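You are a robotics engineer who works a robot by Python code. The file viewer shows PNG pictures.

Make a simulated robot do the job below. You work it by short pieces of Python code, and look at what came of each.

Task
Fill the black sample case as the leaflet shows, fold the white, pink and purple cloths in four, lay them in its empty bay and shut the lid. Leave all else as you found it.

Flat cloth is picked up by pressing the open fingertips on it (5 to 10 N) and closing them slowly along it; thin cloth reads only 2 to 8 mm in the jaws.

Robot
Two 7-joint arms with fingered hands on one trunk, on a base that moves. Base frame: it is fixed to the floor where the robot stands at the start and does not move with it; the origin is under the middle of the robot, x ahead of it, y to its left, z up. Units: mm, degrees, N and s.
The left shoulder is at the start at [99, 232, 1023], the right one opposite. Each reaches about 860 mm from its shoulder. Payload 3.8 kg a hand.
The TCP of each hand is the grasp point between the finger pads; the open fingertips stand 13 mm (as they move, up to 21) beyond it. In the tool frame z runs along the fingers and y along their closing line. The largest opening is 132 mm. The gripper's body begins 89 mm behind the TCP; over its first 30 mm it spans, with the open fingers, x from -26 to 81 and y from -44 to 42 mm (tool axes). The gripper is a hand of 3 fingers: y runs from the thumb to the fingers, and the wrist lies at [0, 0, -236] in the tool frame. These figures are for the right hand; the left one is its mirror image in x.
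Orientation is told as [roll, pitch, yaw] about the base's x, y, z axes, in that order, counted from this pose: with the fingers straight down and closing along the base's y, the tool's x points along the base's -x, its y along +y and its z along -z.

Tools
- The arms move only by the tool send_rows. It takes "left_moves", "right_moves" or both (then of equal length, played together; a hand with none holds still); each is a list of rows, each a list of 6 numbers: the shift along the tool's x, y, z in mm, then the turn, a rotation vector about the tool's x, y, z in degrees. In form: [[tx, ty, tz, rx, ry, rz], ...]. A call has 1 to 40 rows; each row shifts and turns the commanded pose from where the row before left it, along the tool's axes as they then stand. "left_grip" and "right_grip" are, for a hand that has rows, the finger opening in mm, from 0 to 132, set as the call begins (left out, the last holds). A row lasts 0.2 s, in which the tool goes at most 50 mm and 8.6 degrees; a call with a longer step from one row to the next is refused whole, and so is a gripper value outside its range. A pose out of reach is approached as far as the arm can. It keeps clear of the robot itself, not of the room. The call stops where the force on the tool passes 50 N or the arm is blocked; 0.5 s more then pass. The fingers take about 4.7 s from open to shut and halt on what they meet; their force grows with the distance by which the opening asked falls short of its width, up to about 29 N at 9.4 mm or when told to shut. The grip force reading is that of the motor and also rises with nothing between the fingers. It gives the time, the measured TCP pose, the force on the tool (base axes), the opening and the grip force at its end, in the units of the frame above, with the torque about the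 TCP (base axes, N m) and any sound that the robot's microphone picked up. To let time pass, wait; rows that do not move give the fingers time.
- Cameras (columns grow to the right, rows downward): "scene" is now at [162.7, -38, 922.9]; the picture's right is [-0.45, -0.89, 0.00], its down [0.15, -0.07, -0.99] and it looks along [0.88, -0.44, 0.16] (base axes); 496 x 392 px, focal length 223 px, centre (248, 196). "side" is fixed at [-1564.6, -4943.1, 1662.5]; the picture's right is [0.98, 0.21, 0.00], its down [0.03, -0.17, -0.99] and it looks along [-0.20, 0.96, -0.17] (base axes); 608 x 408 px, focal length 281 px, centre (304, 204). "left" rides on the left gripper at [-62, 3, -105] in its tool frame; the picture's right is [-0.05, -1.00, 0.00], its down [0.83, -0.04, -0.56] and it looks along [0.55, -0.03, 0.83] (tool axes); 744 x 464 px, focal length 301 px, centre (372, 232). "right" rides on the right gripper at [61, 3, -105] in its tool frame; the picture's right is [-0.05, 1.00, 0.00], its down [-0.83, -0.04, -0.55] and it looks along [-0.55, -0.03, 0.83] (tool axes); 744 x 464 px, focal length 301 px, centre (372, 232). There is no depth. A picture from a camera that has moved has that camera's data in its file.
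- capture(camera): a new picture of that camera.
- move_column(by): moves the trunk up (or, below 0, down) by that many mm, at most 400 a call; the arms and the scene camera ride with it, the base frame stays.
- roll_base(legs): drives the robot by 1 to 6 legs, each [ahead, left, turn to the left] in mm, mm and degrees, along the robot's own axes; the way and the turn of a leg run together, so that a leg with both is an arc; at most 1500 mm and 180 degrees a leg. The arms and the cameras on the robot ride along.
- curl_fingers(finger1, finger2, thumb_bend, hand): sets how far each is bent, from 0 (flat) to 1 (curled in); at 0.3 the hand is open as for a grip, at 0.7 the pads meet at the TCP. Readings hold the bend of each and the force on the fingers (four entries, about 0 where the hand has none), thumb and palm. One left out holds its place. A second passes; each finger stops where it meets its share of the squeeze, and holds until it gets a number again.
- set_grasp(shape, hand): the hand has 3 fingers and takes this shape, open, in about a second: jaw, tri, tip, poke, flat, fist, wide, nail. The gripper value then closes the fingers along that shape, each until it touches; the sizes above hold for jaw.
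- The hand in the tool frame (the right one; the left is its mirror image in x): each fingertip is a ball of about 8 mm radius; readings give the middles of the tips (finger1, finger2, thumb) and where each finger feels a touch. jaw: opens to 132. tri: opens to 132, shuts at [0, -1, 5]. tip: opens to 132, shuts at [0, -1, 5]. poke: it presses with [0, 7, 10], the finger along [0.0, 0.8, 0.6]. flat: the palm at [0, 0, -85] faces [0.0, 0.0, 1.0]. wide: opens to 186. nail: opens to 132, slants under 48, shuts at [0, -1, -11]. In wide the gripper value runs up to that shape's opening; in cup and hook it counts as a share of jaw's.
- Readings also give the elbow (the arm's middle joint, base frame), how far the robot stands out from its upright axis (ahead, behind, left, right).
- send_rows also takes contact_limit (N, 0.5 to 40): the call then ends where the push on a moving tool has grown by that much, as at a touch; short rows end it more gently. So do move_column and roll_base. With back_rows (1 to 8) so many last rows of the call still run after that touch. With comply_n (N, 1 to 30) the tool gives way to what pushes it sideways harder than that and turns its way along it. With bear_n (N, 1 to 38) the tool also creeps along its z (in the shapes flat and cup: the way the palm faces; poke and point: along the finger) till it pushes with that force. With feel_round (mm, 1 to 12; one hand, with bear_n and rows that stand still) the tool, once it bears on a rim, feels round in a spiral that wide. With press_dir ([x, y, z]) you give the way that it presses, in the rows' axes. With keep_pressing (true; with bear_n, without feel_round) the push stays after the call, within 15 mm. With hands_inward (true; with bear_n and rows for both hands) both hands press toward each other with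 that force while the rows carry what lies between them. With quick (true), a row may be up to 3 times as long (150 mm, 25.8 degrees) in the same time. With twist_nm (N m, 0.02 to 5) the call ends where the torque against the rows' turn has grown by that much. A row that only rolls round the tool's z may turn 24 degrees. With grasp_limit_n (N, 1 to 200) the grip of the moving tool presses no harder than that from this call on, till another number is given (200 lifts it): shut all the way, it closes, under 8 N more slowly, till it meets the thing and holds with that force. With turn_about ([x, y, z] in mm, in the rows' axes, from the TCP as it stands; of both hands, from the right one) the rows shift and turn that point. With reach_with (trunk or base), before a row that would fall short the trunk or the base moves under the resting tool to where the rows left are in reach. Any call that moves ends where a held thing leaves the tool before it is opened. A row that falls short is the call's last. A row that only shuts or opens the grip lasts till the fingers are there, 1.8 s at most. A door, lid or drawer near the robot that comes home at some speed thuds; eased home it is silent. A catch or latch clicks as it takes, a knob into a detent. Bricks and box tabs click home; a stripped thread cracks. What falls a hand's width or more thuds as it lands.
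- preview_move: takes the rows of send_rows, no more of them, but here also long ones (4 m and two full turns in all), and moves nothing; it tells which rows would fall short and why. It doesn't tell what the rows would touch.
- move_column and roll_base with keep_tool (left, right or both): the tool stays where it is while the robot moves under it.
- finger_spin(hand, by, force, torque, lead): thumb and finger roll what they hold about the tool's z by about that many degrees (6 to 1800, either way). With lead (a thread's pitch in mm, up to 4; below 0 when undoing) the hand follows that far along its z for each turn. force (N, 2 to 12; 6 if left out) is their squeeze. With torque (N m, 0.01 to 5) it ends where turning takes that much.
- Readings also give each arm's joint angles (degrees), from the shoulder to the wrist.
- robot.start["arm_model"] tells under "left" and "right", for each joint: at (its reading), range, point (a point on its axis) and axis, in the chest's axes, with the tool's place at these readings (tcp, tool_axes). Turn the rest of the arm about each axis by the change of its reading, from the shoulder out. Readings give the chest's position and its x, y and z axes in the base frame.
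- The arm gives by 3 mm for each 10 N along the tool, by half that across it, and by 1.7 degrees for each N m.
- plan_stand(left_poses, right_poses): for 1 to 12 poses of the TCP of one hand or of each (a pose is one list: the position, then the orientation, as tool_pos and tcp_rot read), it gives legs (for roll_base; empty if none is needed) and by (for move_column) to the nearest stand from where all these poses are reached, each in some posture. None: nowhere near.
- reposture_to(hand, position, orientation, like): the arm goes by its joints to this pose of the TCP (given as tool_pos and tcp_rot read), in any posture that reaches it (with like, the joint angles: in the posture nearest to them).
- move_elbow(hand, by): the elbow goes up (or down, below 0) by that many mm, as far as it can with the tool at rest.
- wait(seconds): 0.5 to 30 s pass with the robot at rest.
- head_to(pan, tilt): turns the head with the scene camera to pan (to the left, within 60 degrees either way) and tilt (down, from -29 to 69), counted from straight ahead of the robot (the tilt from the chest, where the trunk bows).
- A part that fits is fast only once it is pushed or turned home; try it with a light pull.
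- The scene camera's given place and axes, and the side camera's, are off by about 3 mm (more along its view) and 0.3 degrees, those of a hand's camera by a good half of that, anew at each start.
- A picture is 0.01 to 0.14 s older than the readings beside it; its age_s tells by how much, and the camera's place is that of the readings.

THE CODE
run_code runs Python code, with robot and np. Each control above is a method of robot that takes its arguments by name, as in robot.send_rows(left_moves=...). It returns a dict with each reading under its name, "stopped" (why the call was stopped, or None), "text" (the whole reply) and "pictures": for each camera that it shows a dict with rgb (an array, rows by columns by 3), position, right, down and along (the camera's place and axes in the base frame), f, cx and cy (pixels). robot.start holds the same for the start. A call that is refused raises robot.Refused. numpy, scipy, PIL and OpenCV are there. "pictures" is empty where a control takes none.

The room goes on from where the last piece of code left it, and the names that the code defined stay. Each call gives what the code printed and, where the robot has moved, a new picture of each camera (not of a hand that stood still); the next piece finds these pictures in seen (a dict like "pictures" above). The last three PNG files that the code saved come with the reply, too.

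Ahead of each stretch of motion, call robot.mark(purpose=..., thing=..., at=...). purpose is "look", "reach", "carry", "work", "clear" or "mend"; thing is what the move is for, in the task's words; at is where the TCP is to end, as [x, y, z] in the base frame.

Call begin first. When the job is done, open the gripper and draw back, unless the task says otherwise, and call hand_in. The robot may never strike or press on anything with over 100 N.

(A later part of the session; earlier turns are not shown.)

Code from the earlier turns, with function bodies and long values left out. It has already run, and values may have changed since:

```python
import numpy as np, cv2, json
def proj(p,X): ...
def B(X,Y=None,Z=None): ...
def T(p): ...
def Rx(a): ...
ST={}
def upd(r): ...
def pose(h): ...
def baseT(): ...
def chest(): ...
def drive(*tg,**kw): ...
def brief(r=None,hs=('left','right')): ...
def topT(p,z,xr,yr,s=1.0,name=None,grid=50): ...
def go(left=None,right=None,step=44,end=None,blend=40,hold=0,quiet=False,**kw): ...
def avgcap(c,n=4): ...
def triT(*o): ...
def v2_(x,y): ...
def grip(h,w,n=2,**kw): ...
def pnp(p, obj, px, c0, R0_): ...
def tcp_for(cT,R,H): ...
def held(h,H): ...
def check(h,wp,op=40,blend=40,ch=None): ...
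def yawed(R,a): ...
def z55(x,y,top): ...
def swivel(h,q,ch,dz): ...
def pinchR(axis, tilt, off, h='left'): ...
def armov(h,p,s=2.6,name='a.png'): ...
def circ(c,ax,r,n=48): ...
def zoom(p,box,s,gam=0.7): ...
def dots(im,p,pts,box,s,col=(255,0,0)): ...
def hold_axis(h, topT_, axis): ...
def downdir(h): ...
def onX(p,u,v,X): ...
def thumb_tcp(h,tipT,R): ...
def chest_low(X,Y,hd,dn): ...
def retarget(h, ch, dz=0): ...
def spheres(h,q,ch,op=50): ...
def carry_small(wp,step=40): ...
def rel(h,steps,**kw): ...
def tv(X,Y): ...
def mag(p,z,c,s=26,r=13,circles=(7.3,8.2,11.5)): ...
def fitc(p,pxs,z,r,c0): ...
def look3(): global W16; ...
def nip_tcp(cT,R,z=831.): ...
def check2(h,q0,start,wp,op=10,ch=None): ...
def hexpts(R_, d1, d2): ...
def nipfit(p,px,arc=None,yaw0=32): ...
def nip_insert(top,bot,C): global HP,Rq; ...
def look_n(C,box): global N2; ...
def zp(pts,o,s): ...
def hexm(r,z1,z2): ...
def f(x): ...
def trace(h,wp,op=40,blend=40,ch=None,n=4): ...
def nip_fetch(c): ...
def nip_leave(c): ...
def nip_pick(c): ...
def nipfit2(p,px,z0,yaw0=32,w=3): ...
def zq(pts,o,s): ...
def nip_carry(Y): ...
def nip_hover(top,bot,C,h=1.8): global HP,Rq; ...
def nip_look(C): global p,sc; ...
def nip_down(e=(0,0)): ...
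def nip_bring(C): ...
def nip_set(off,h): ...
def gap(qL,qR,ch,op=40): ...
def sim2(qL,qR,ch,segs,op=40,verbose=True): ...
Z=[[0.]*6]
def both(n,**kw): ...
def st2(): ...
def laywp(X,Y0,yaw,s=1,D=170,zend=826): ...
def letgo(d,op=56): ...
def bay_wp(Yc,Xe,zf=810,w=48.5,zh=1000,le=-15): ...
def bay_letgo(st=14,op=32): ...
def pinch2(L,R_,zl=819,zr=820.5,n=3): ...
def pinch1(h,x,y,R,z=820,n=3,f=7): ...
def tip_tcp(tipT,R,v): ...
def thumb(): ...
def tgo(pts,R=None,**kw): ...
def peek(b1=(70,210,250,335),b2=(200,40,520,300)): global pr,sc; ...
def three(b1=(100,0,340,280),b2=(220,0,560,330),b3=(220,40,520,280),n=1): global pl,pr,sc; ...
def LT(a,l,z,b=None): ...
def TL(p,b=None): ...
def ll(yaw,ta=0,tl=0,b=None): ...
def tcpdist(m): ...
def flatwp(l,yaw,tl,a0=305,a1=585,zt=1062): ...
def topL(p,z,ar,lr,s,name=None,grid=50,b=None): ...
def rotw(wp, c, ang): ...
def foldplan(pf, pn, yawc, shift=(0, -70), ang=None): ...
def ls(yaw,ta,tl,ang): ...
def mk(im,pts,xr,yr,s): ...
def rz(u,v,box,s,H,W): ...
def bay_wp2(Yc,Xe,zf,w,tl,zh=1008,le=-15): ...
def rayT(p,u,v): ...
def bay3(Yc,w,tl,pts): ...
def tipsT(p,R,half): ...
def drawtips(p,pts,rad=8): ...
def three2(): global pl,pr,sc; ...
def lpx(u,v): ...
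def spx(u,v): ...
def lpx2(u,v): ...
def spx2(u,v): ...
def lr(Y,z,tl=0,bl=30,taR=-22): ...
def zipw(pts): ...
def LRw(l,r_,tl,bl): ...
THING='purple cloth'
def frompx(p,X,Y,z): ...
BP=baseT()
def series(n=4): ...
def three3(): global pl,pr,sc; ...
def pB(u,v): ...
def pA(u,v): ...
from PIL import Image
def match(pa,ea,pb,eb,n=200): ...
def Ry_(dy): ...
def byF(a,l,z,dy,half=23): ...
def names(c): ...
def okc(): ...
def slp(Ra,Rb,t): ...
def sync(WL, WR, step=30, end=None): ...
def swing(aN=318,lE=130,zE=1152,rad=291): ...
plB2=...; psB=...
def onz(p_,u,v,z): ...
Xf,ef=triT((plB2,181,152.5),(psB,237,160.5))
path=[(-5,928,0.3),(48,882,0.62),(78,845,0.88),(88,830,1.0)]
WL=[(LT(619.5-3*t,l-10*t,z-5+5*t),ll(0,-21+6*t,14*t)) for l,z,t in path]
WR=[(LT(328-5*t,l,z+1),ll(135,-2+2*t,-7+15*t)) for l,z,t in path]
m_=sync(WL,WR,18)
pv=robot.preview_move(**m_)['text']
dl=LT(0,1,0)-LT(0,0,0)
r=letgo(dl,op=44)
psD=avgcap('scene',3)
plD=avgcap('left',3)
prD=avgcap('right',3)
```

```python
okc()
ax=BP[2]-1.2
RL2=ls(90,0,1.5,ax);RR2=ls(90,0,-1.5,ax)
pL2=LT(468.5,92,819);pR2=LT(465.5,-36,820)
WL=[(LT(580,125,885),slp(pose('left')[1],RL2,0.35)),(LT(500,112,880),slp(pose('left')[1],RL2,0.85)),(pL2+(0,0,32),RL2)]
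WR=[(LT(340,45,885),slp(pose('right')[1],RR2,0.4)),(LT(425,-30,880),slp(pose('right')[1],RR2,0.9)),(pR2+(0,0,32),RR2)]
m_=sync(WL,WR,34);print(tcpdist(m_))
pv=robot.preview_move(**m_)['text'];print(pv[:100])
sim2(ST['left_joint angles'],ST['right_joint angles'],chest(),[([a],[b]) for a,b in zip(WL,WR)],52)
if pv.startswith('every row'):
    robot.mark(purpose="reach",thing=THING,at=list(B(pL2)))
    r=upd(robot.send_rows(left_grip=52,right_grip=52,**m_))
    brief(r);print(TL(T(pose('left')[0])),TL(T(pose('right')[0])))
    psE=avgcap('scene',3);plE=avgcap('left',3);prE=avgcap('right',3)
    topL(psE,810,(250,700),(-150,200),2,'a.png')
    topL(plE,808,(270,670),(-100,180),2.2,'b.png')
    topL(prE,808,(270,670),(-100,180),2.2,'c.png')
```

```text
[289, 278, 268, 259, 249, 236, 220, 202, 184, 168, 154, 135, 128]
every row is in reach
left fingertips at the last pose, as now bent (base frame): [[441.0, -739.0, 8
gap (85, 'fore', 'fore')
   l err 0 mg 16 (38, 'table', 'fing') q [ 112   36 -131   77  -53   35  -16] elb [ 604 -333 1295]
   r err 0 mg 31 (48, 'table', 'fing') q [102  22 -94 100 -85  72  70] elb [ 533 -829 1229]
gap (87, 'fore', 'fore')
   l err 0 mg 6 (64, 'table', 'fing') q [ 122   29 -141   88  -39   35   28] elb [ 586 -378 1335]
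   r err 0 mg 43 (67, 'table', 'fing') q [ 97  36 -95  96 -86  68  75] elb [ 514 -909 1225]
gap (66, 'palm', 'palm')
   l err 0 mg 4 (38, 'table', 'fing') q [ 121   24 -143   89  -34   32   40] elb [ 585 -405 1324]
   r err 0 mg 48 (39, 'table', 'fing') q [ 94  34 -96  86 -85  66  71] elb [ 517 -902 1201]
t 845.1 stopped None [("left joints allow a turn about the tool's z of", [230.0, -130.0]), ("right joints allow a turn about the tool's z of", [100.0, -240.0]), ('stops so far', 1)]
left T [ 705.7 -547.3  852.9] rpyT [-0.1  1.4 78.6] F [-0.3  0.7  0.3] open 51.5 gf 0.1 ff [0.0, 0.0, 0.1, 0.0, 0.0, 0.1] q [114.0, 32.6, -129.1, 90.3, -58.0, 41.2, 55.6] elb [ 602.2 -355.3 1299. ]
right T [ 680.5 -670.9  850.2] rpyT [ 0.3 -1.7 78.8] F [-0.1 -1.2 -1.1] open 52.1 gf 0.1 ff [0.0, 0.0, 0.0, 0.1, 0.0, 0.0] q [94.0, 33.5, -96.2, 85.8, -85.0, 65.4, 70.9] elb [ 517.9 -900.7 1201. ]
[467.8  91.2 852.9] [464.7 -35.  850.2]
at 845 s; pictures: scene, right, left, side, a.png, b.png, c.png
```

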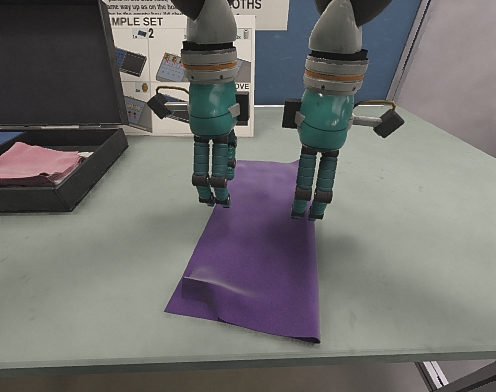

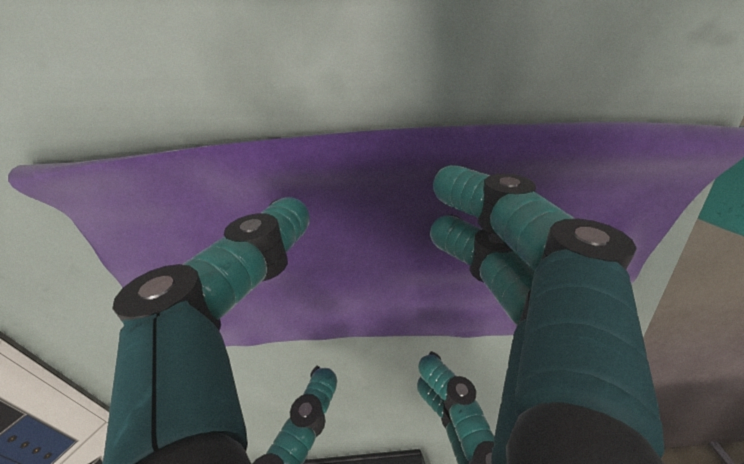

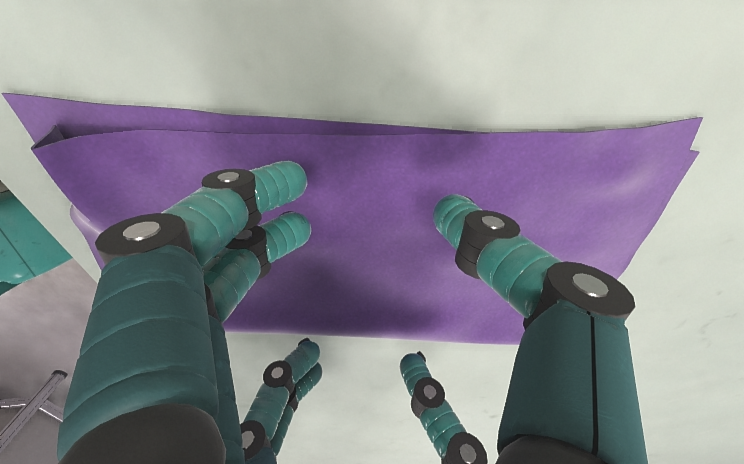

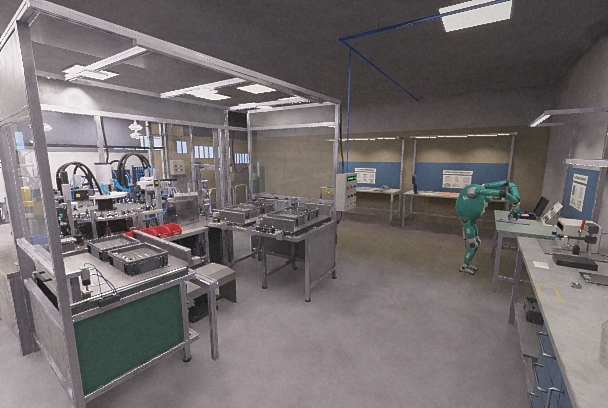

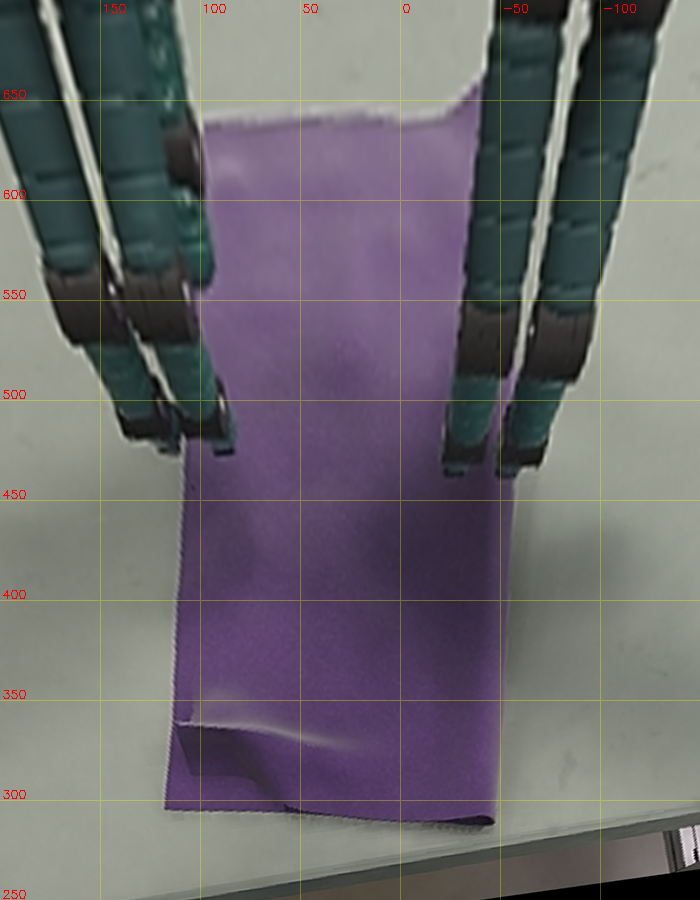

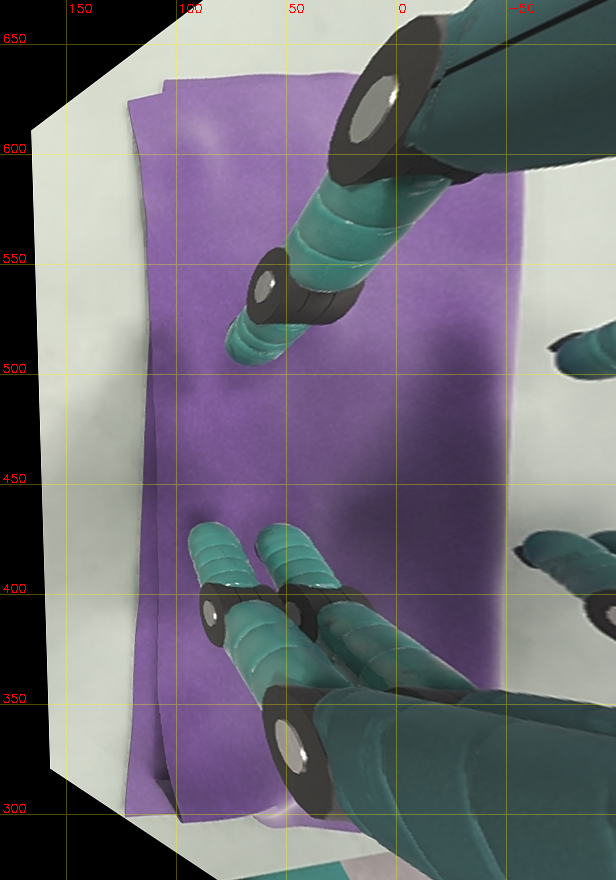

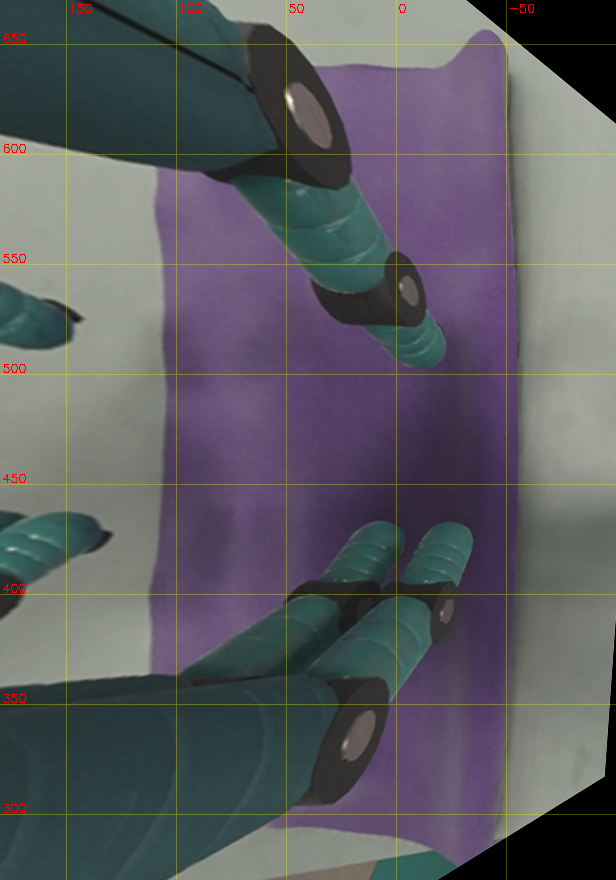

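```python
okc()
pL2=LT(466.5,88,819);pR2=LT(465,-32,820)
robot.mark(purpose="reach",thing=THING,at=list(B(pL2)))
r=go(left=[(pL2,RL2)],right=[(pR2,RR2)],step=14,quiet=True)
st2()
robot.mark(purpose="work",thing=THING,at=list(B(pL2)))
r=both(4,bear_n=6);st2()
r=both(2,bear_n=6,left_grip=40,right_grip=40);st2();print(r['stopped'])
psF=avgcap('scene',2);plF=avgcap('left',2);prF=avgcap('right',2)
Image.fromarray(np.hstack([zoom(plF,(220,80,540,360),2.2,0.6),zoom(prF,(220,80,540,360),2.2,0.6)])).save('a.png')
Image.fromarray(zoom(psF,(140,130,370,360),4,0.55)).save('b.png')
```

```text
left [ 703.6 -550.3  818.2] F [-0.2  0.9  0.2] open 51.5 gf 0.0 ff [0.1, 0.0, 0.1, 0.0, 0.0, 0.1]
right [ 680.9 -668.8  820.2] F [-0.1 -1.2 -1.2] open 52.1 gf 0.1 ff [0.0, 0.1, 0.0, 0.0, 0.0, 0.0]
left [ 703.2 -550.4  814.7] F [-0.4  0.6  7.5] open 51.8 gf 0.1 ff [0.0, 0.0, 0.0, 0.0, 0.0, 0.1]
right [ 680.7 -668.9  816.7] F [-0.7 -2.   7.6] open 52.4 gf 0.0 ff [0.0, 0.1, 0.1, 0.0, 0.1, 0.0]
left [ 705.  -550.4  815.3] F [0.3 0.3 3.9] open 40.3 gf 0.0 ff [0.0, 0.1, 0.0, 0.0, 0.0, 0.0]
right [ 681.7 -668.4  817.4] F [ 1.4 -1.7  4.8] open 39.7 gf 0.0 ff [0.0, 0.0, 0.0, 0.0, 0.1, 0.0]
stopped in row 2 (left hand): the held thing left the tool; the commanded pose is now the measured one
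at 849 s; pictures: scene, right, left, side, a.png, b.png
```

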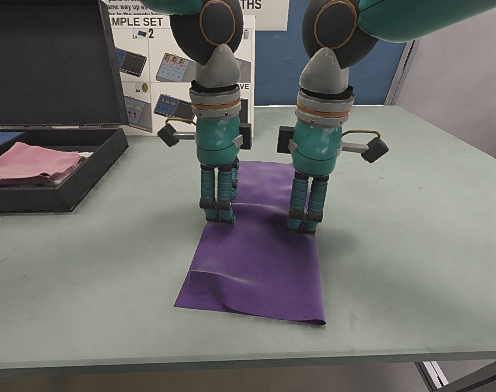

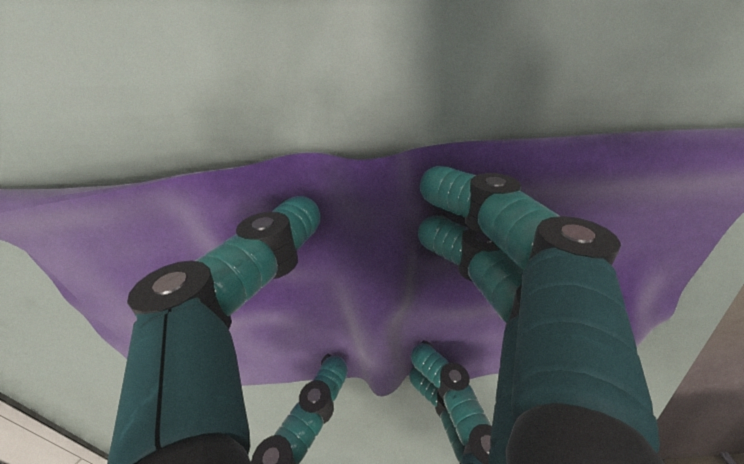

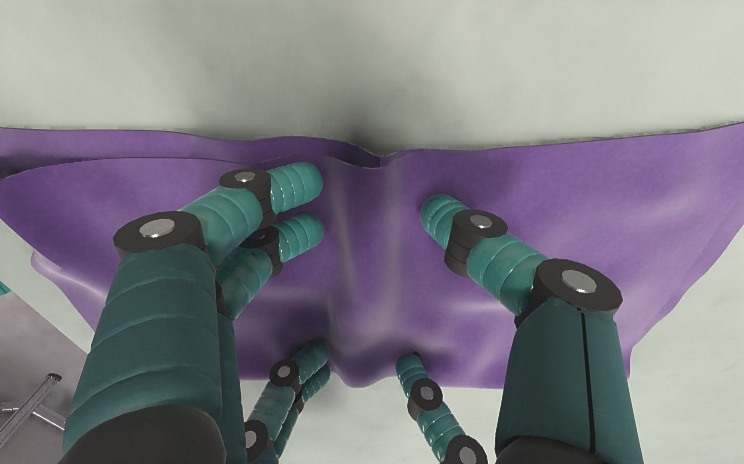

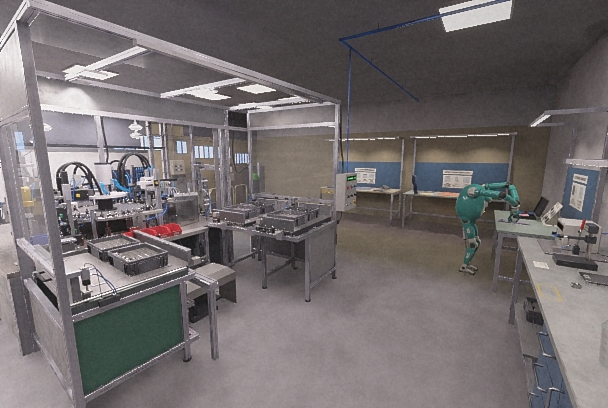

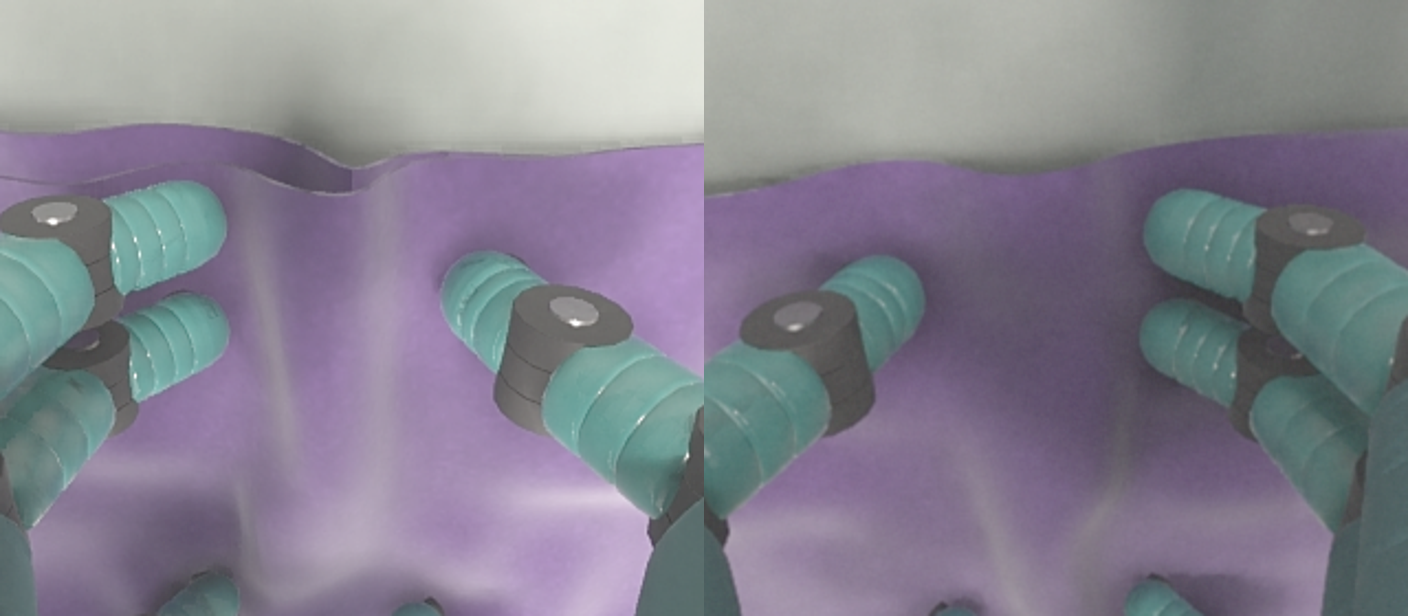

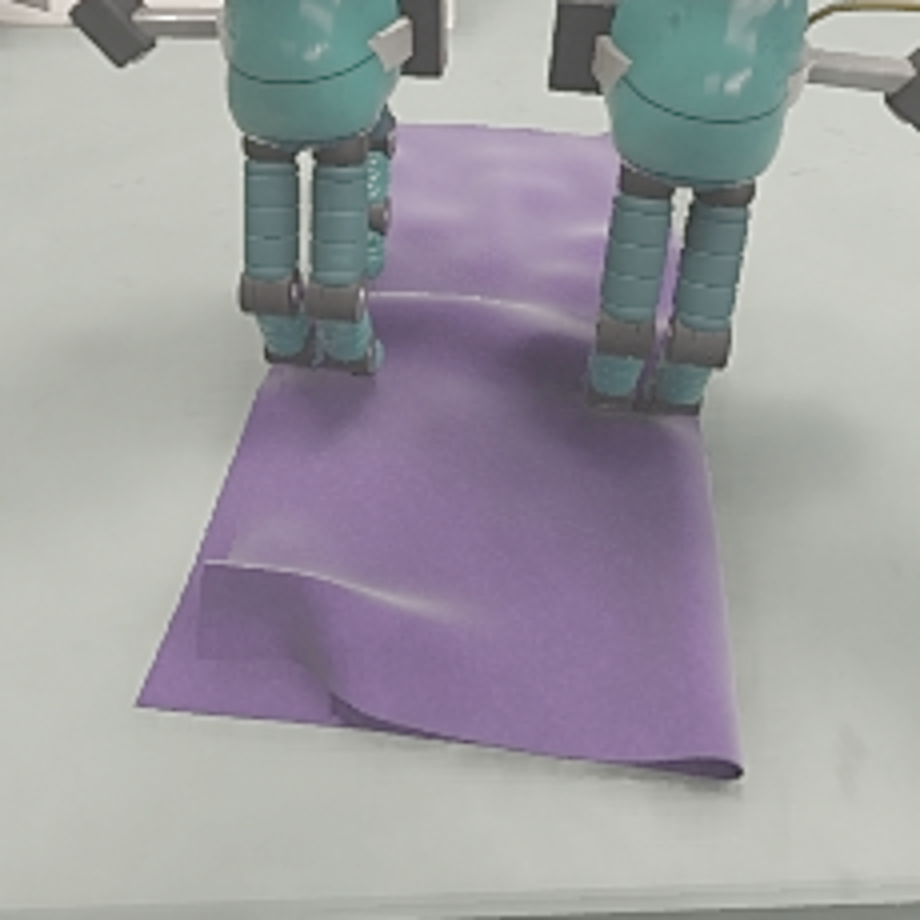

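```python
okc()
topL(psF,809,(250,700),(-150,200),2,'a.png')
topL(plF,808,(270,670),(-100,180),2.2,'b.png')
topL(prF,808,(270,670),(-100,180),2.2,'c.png')
print(TL(T(pose('left')[0])),TL(T(pose('right')[0])),ST['left_fingertips'],ST['right_fingertips'],TL(T(psF['position'])),TL(T(psE['position'])))
```

```text
[467.7  88.  815.3] [465.4 -32.3 817.4] [[-13.1, 27.7, 5.6], [11.6, 27.7, 4.9], [0.1, -28.7, 4.6]] [[12.8, 27.1, 4.5], [-11.4, 28.5, 5.2], [-0.5, -31.2, 5.1]] [ 195.5   11.5 1058.5] [ 195.5   11.6 1058.3]
at 849 s; pictures: a.png, b.png, c.png
```

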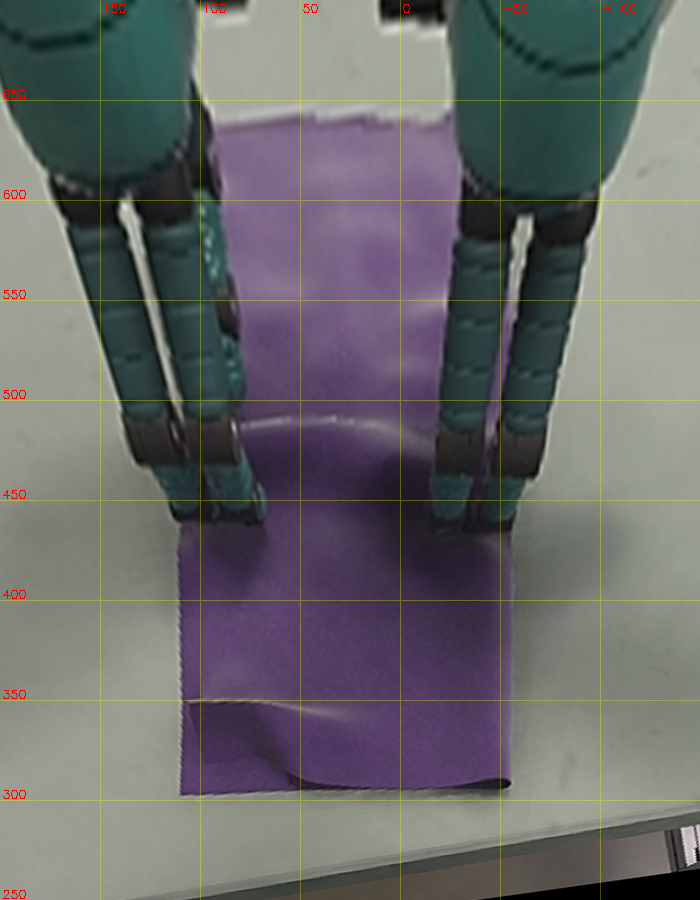

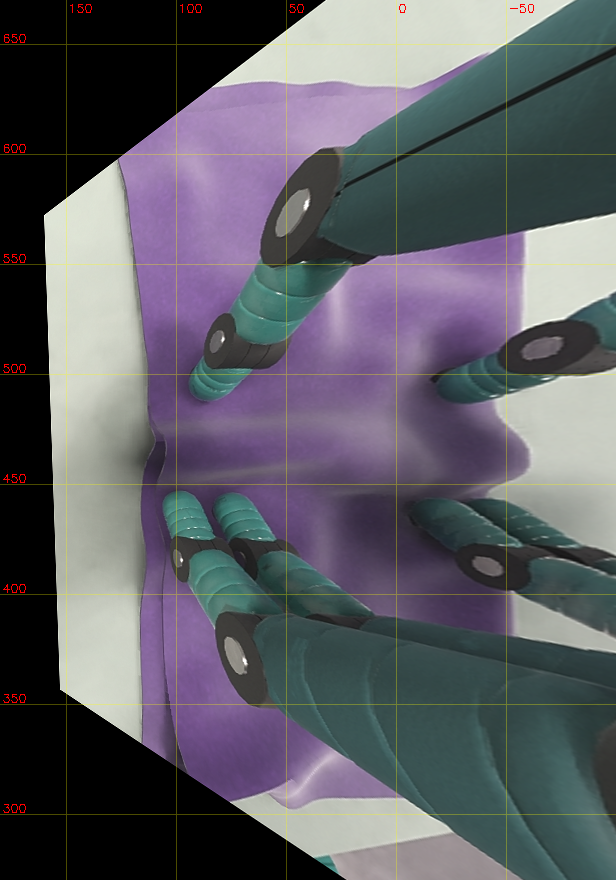

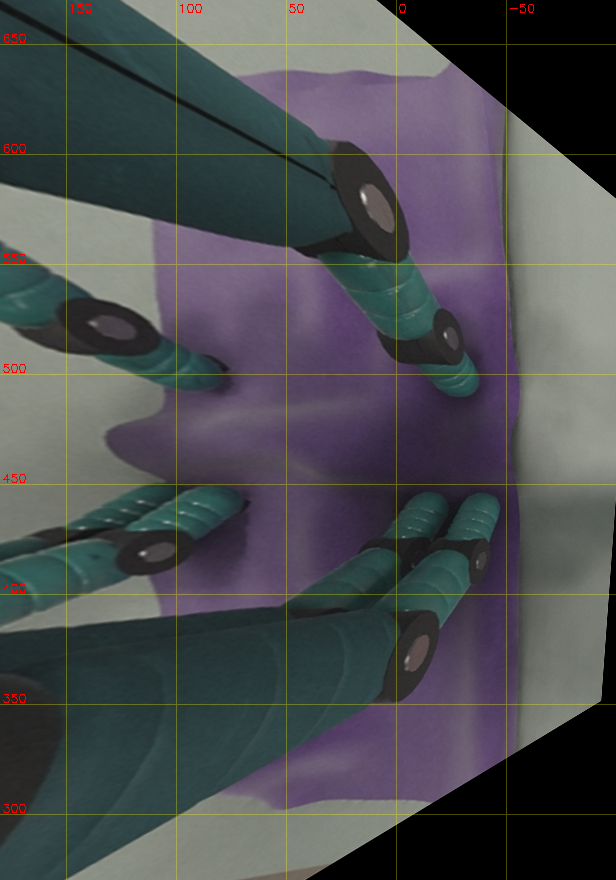

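```python
okc()
r=both(3,bear_n=4,left_grip=0,right_grip=0);st2();print(r['stopped'],ST['left_fingertips'],ST['right_fingertips'])
psF=avgcap('scene',2);plF=avgcap('left',2);prF=avgcap('right',2)
Image.fromarray(np.hstack([zoom(plF,(220,80,540,400),2.2,0.6),zoom(prF,(220,80,540,400),2.2,0.6)])).save('a.png')
topL(psF,809,(250,700),(-150,200),2,'b.png')
```

```text
left [ 704.7 -551.6  816.1] F [-0.9 -1.6  3.5] open 1.2 gf 29.4 ff [0.0, 0.0, 0.0, 0.0, 0.1, 0.0]
right [ 681.4 -667.8  817.6] F [-0.4  1.1  2.2] open 0.0 gf 28.9 ff [0.0, 0.0, 0.0, 0.1, 0.0, 0.1]
None [[-12.6, 6.0, 4.6], [11.8, 5.9, 3.7], [0.2, -9.5, 4.2]] [[12.0, 7.9, 4.1], [-12.0, 6.5, 6.3], [0.5, -5.8, 4.0]]
at 852 s; pictures: scene, right, left, side, a.png, b.png
```

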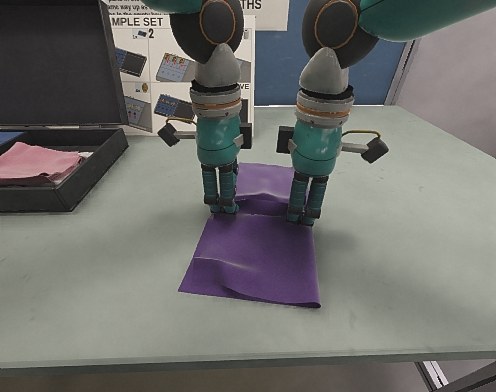

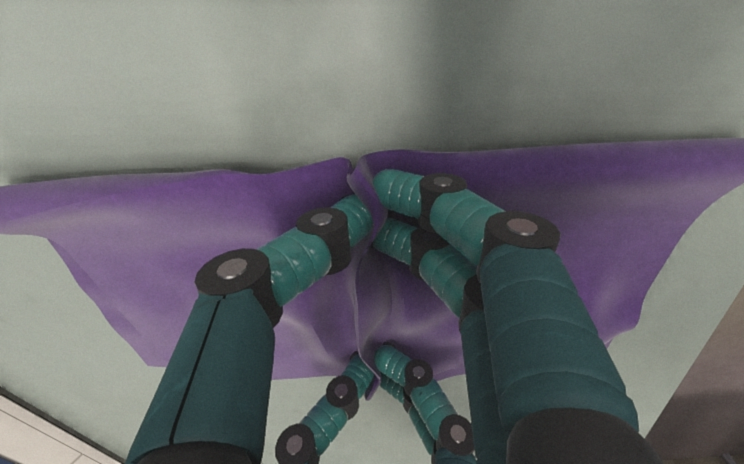

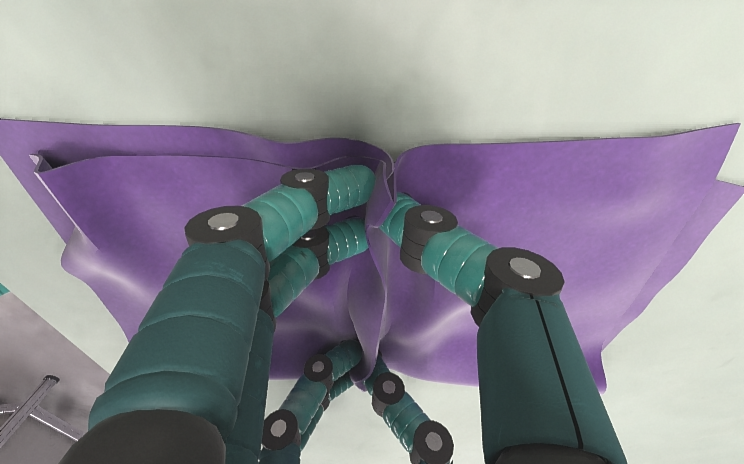

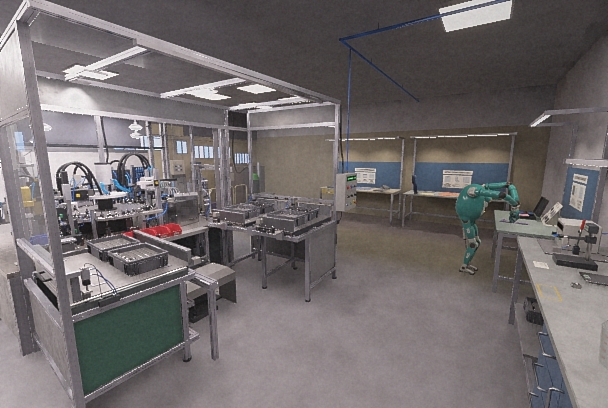

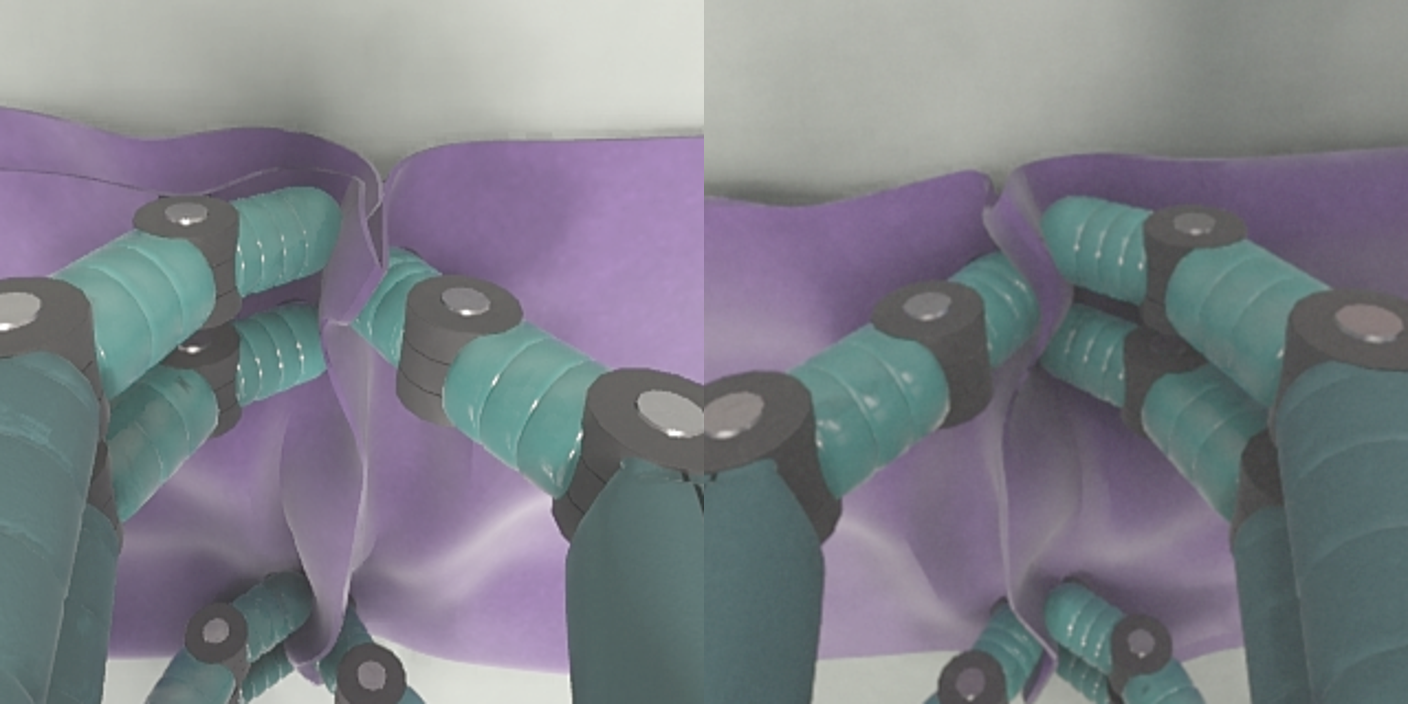

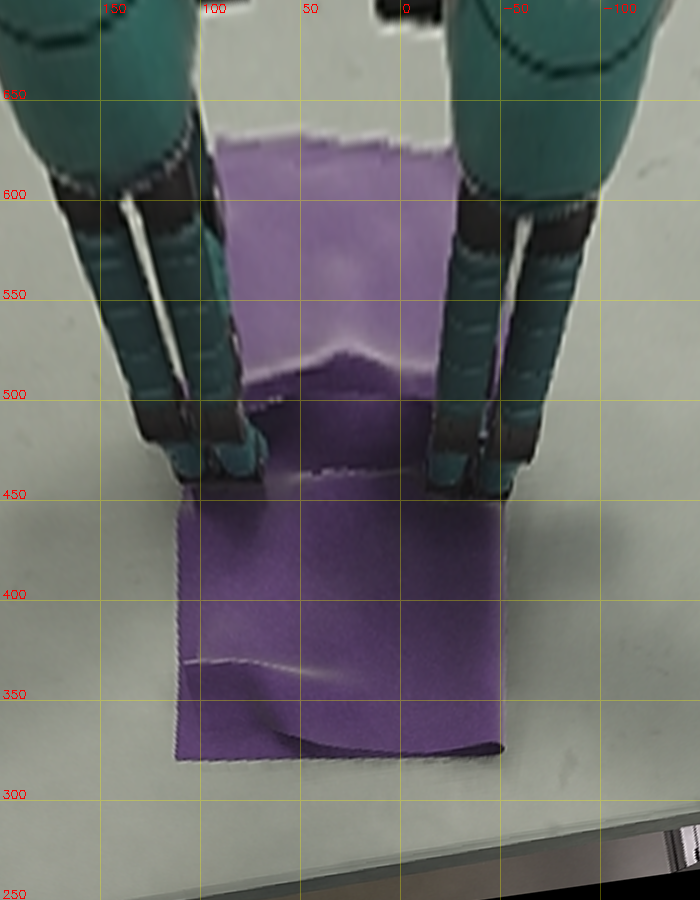

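```python
okc()
w2=59.3
mid=(TL(T(pose('left')[0]))+TL(T(pose('right')[0])))/2
pts=[(mid[0],mid[1],850),(462,mid[1]+3,940),(440,47,1040)]
WL=[(LT(a,l+w2,z),ll(90,0,1.8)) for a,l,z in pts];WR=[(LT(a,l-w2,z+1),ll(90,0,-1.8)) for a,l,z in pts]
m_=sync(WL,WR,22);print(tcpdist(m_))
pv=robot.preview_move(**m_)['text'];print(pv[:100])
if pv.startswith('every row'):
    robot.mark(purpose="carry",thing=THING,at=list(B(WL[-1][0])))
    r=upd(robot.send_rows(left_moves=m_['left_moves']+Z*1,right_moves=m_['right_moves']+Z*1))
    brief(r)
    psG=avgcap('scene',3);plG=avgcap('left',2);prG=avgcap('right',2)
    Image.fromarray(zoom(psG,(140,0,380,240),4,0.55)).save('a.png')
    Image.fromarray(np.hstack([zoom(plG,(220,60,540,400),2.2,0.6),zoom(prG,(220,60,540,400),2.2,0.6)])).save('b.png')
```

```text
[119, 119, 119, 119, 119, 119, 119, 119, 119, 119, 119, 119]
every row is in reach
left fingertips at the last pose, as now bent (base frame): [[447.0, -725.0, 1
t 854.9 stopped None [("left joints allow a turn about the tool's z of", [240.0, -140.0]), ("right joints allow a turn about the tool's z of", [140.0, -240.0]), ('stops so far', 1)]
left T [ 681.5 -527.2 1038. ] rpyT [-0.   1.6 80. ] F [-0.9 -2.  -0.2] open 0.9 gf 29.1 ff [0.1, 0.0, 0.0, 0.0, 0.0, 0.0] q [133.3, 48.2, -123.4, 100.8, -49.0, 58.6, 53.5] elb [ 545.9 -290.2 1407.1]
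right T [ 661.  -643.6 1039.6] rpyT [ 0.2 -1.5 79.9] F [ 0.5  1.1 -1.3] open 0.0 gf 29.0 ff [0.0, 0.0, 0.0, 0.0, 0.1, 0.0] q [109.9, 39.4, -85.2, 91.5, -71.4, 81.8, 73.1] elb [ 500.9 -901.9 1302.9]
at 856 s; pictures: scene, right, left, side, a.png, b.png
```

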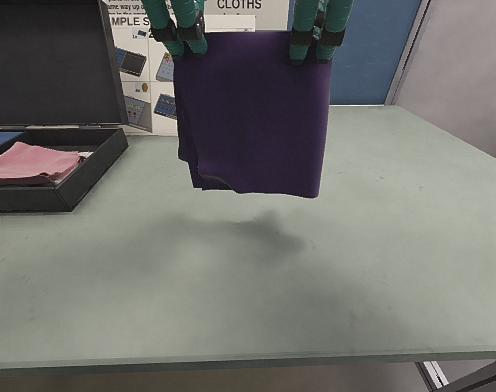

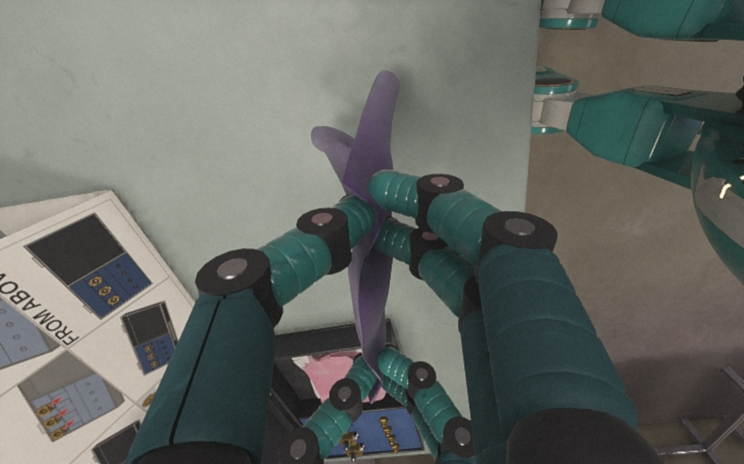

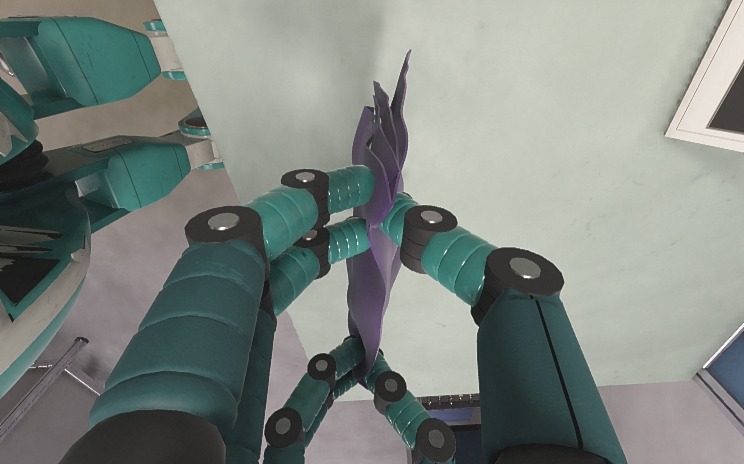

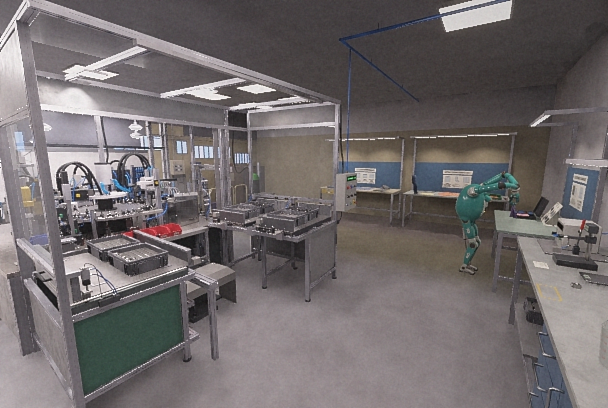

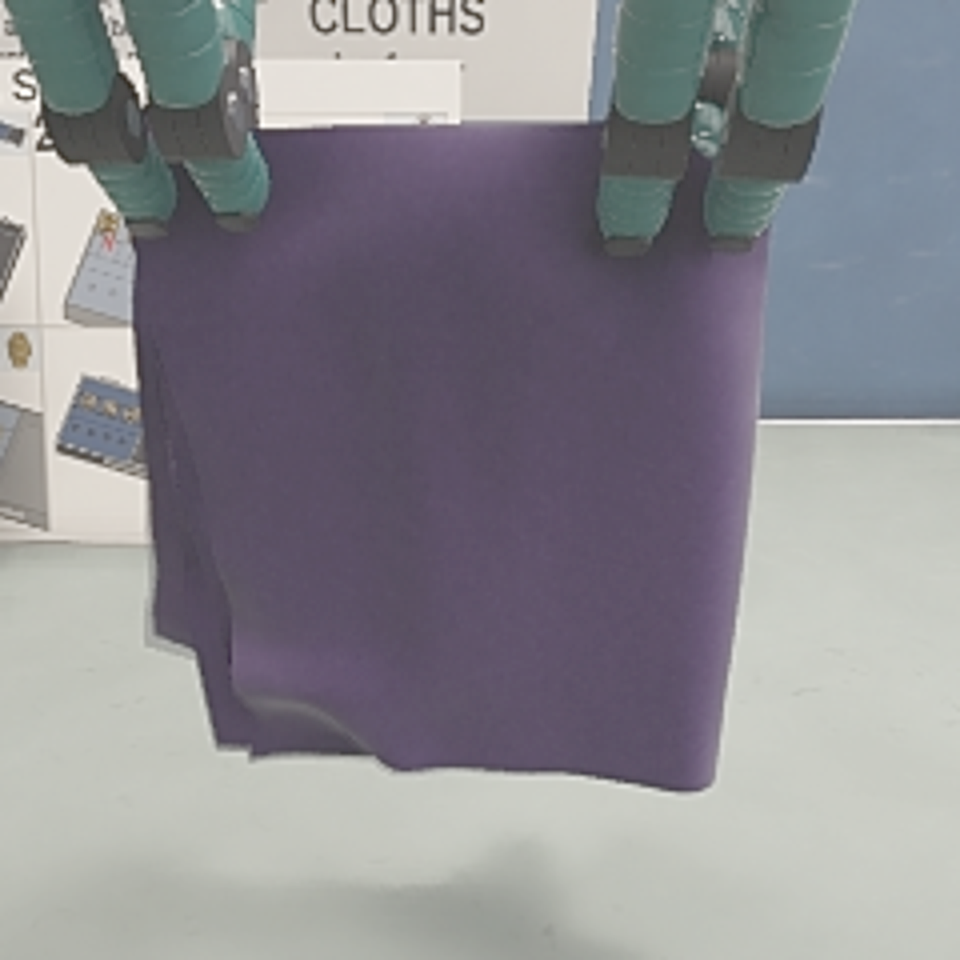

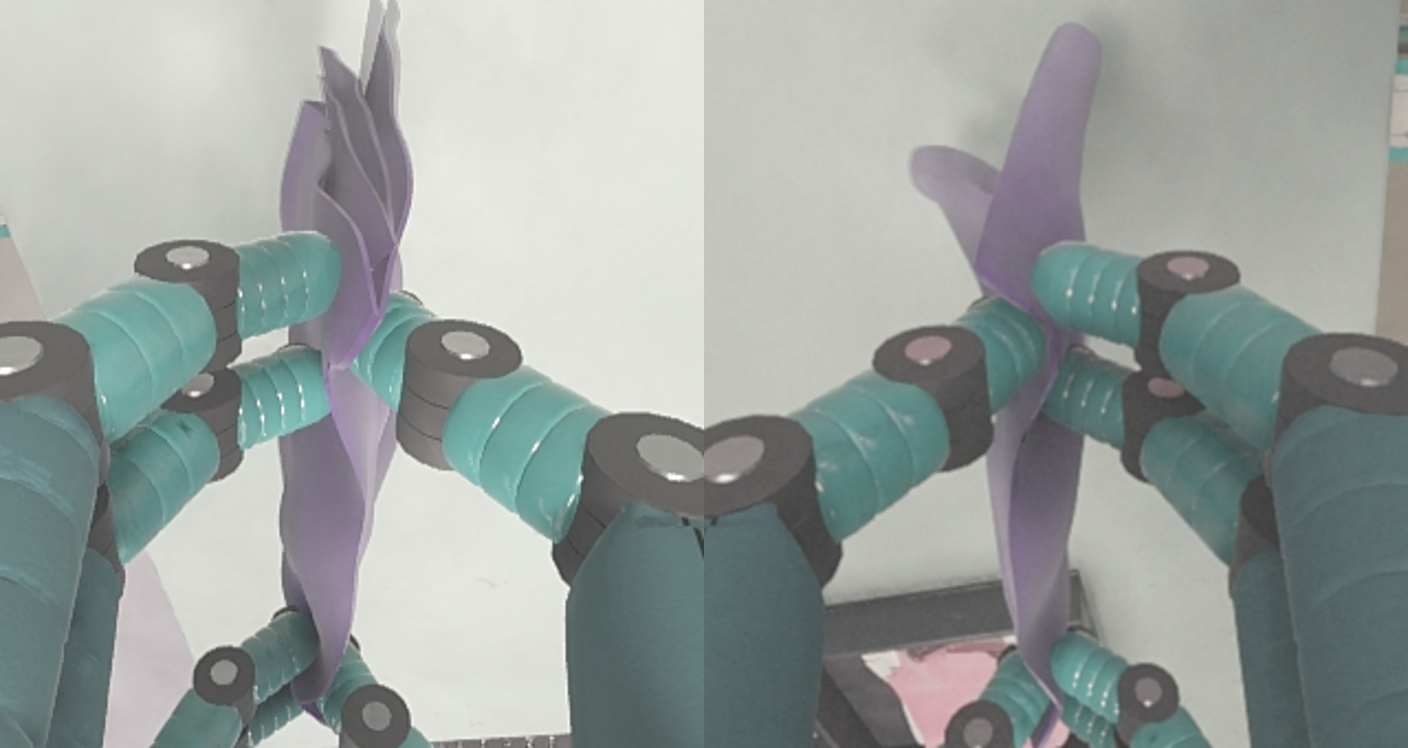

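```python
okc()
def ona(p_,u,v,a):
    o_,d_=rayT(p_,u,v);o2=TL(o_);d2=TL(o_+d_)-o2;return o2+d2*(a-o2[0])/d2[0]
for (u,v),a in [((178,159),452),((194,186.5),438),((202.5,189),445),((198,173),432),((318,197),436),((332,62),440),((174,62),440)]: print(ona(psG,u,v,a))
robot.mark(purpose="carry",thing=THING,at=list(B(674,-99,1038)))
r=drive((234,-205,0));BPold=BP.copy();BP=baseT().copy()
st2()
psH=avgcap('scene',3);plH=avgcap('left',2);prH=avgcap('right',2)
topT(psH,835,(680,980),(-320,-30),3,'a.png')
topT(prH,835,(680,980),(-320,-30),3,'b.png')
topT(plH,835,(680,980),(-320,-30),3,'c.png')
```

```text
[452.  144.6 909.5]
[438.  122.3 875.4]
[445.  113.2 866.9]
[432.  110.7 902.4]
[436.  -47.3 876.7]
[ 440.   -31.6 1028.9]
[ 440.   120.3 1026.3]
stopped None base [ 234.5 -207.5    0. ] stands out [500.0, 280.0, 390.0, 360.0]
left [ 674.4  -99.  1037.6] F [-0.6 -1.7 -0.2] open 0.9 gf 28.5 ff [0.0, 0.0, 0.0, 0.0, 0.0, 0.1]
right [ 674.2 -216.7 1038.9] F [ 0.1  1.1 -1.3] open 0.0 gf 28.8 ff [0.0, 0.0, 0.1, 0.0, 0.1, 0.1]
at 860 s; pictures: scene, right, left, side, a.png, b.png, c.png
```

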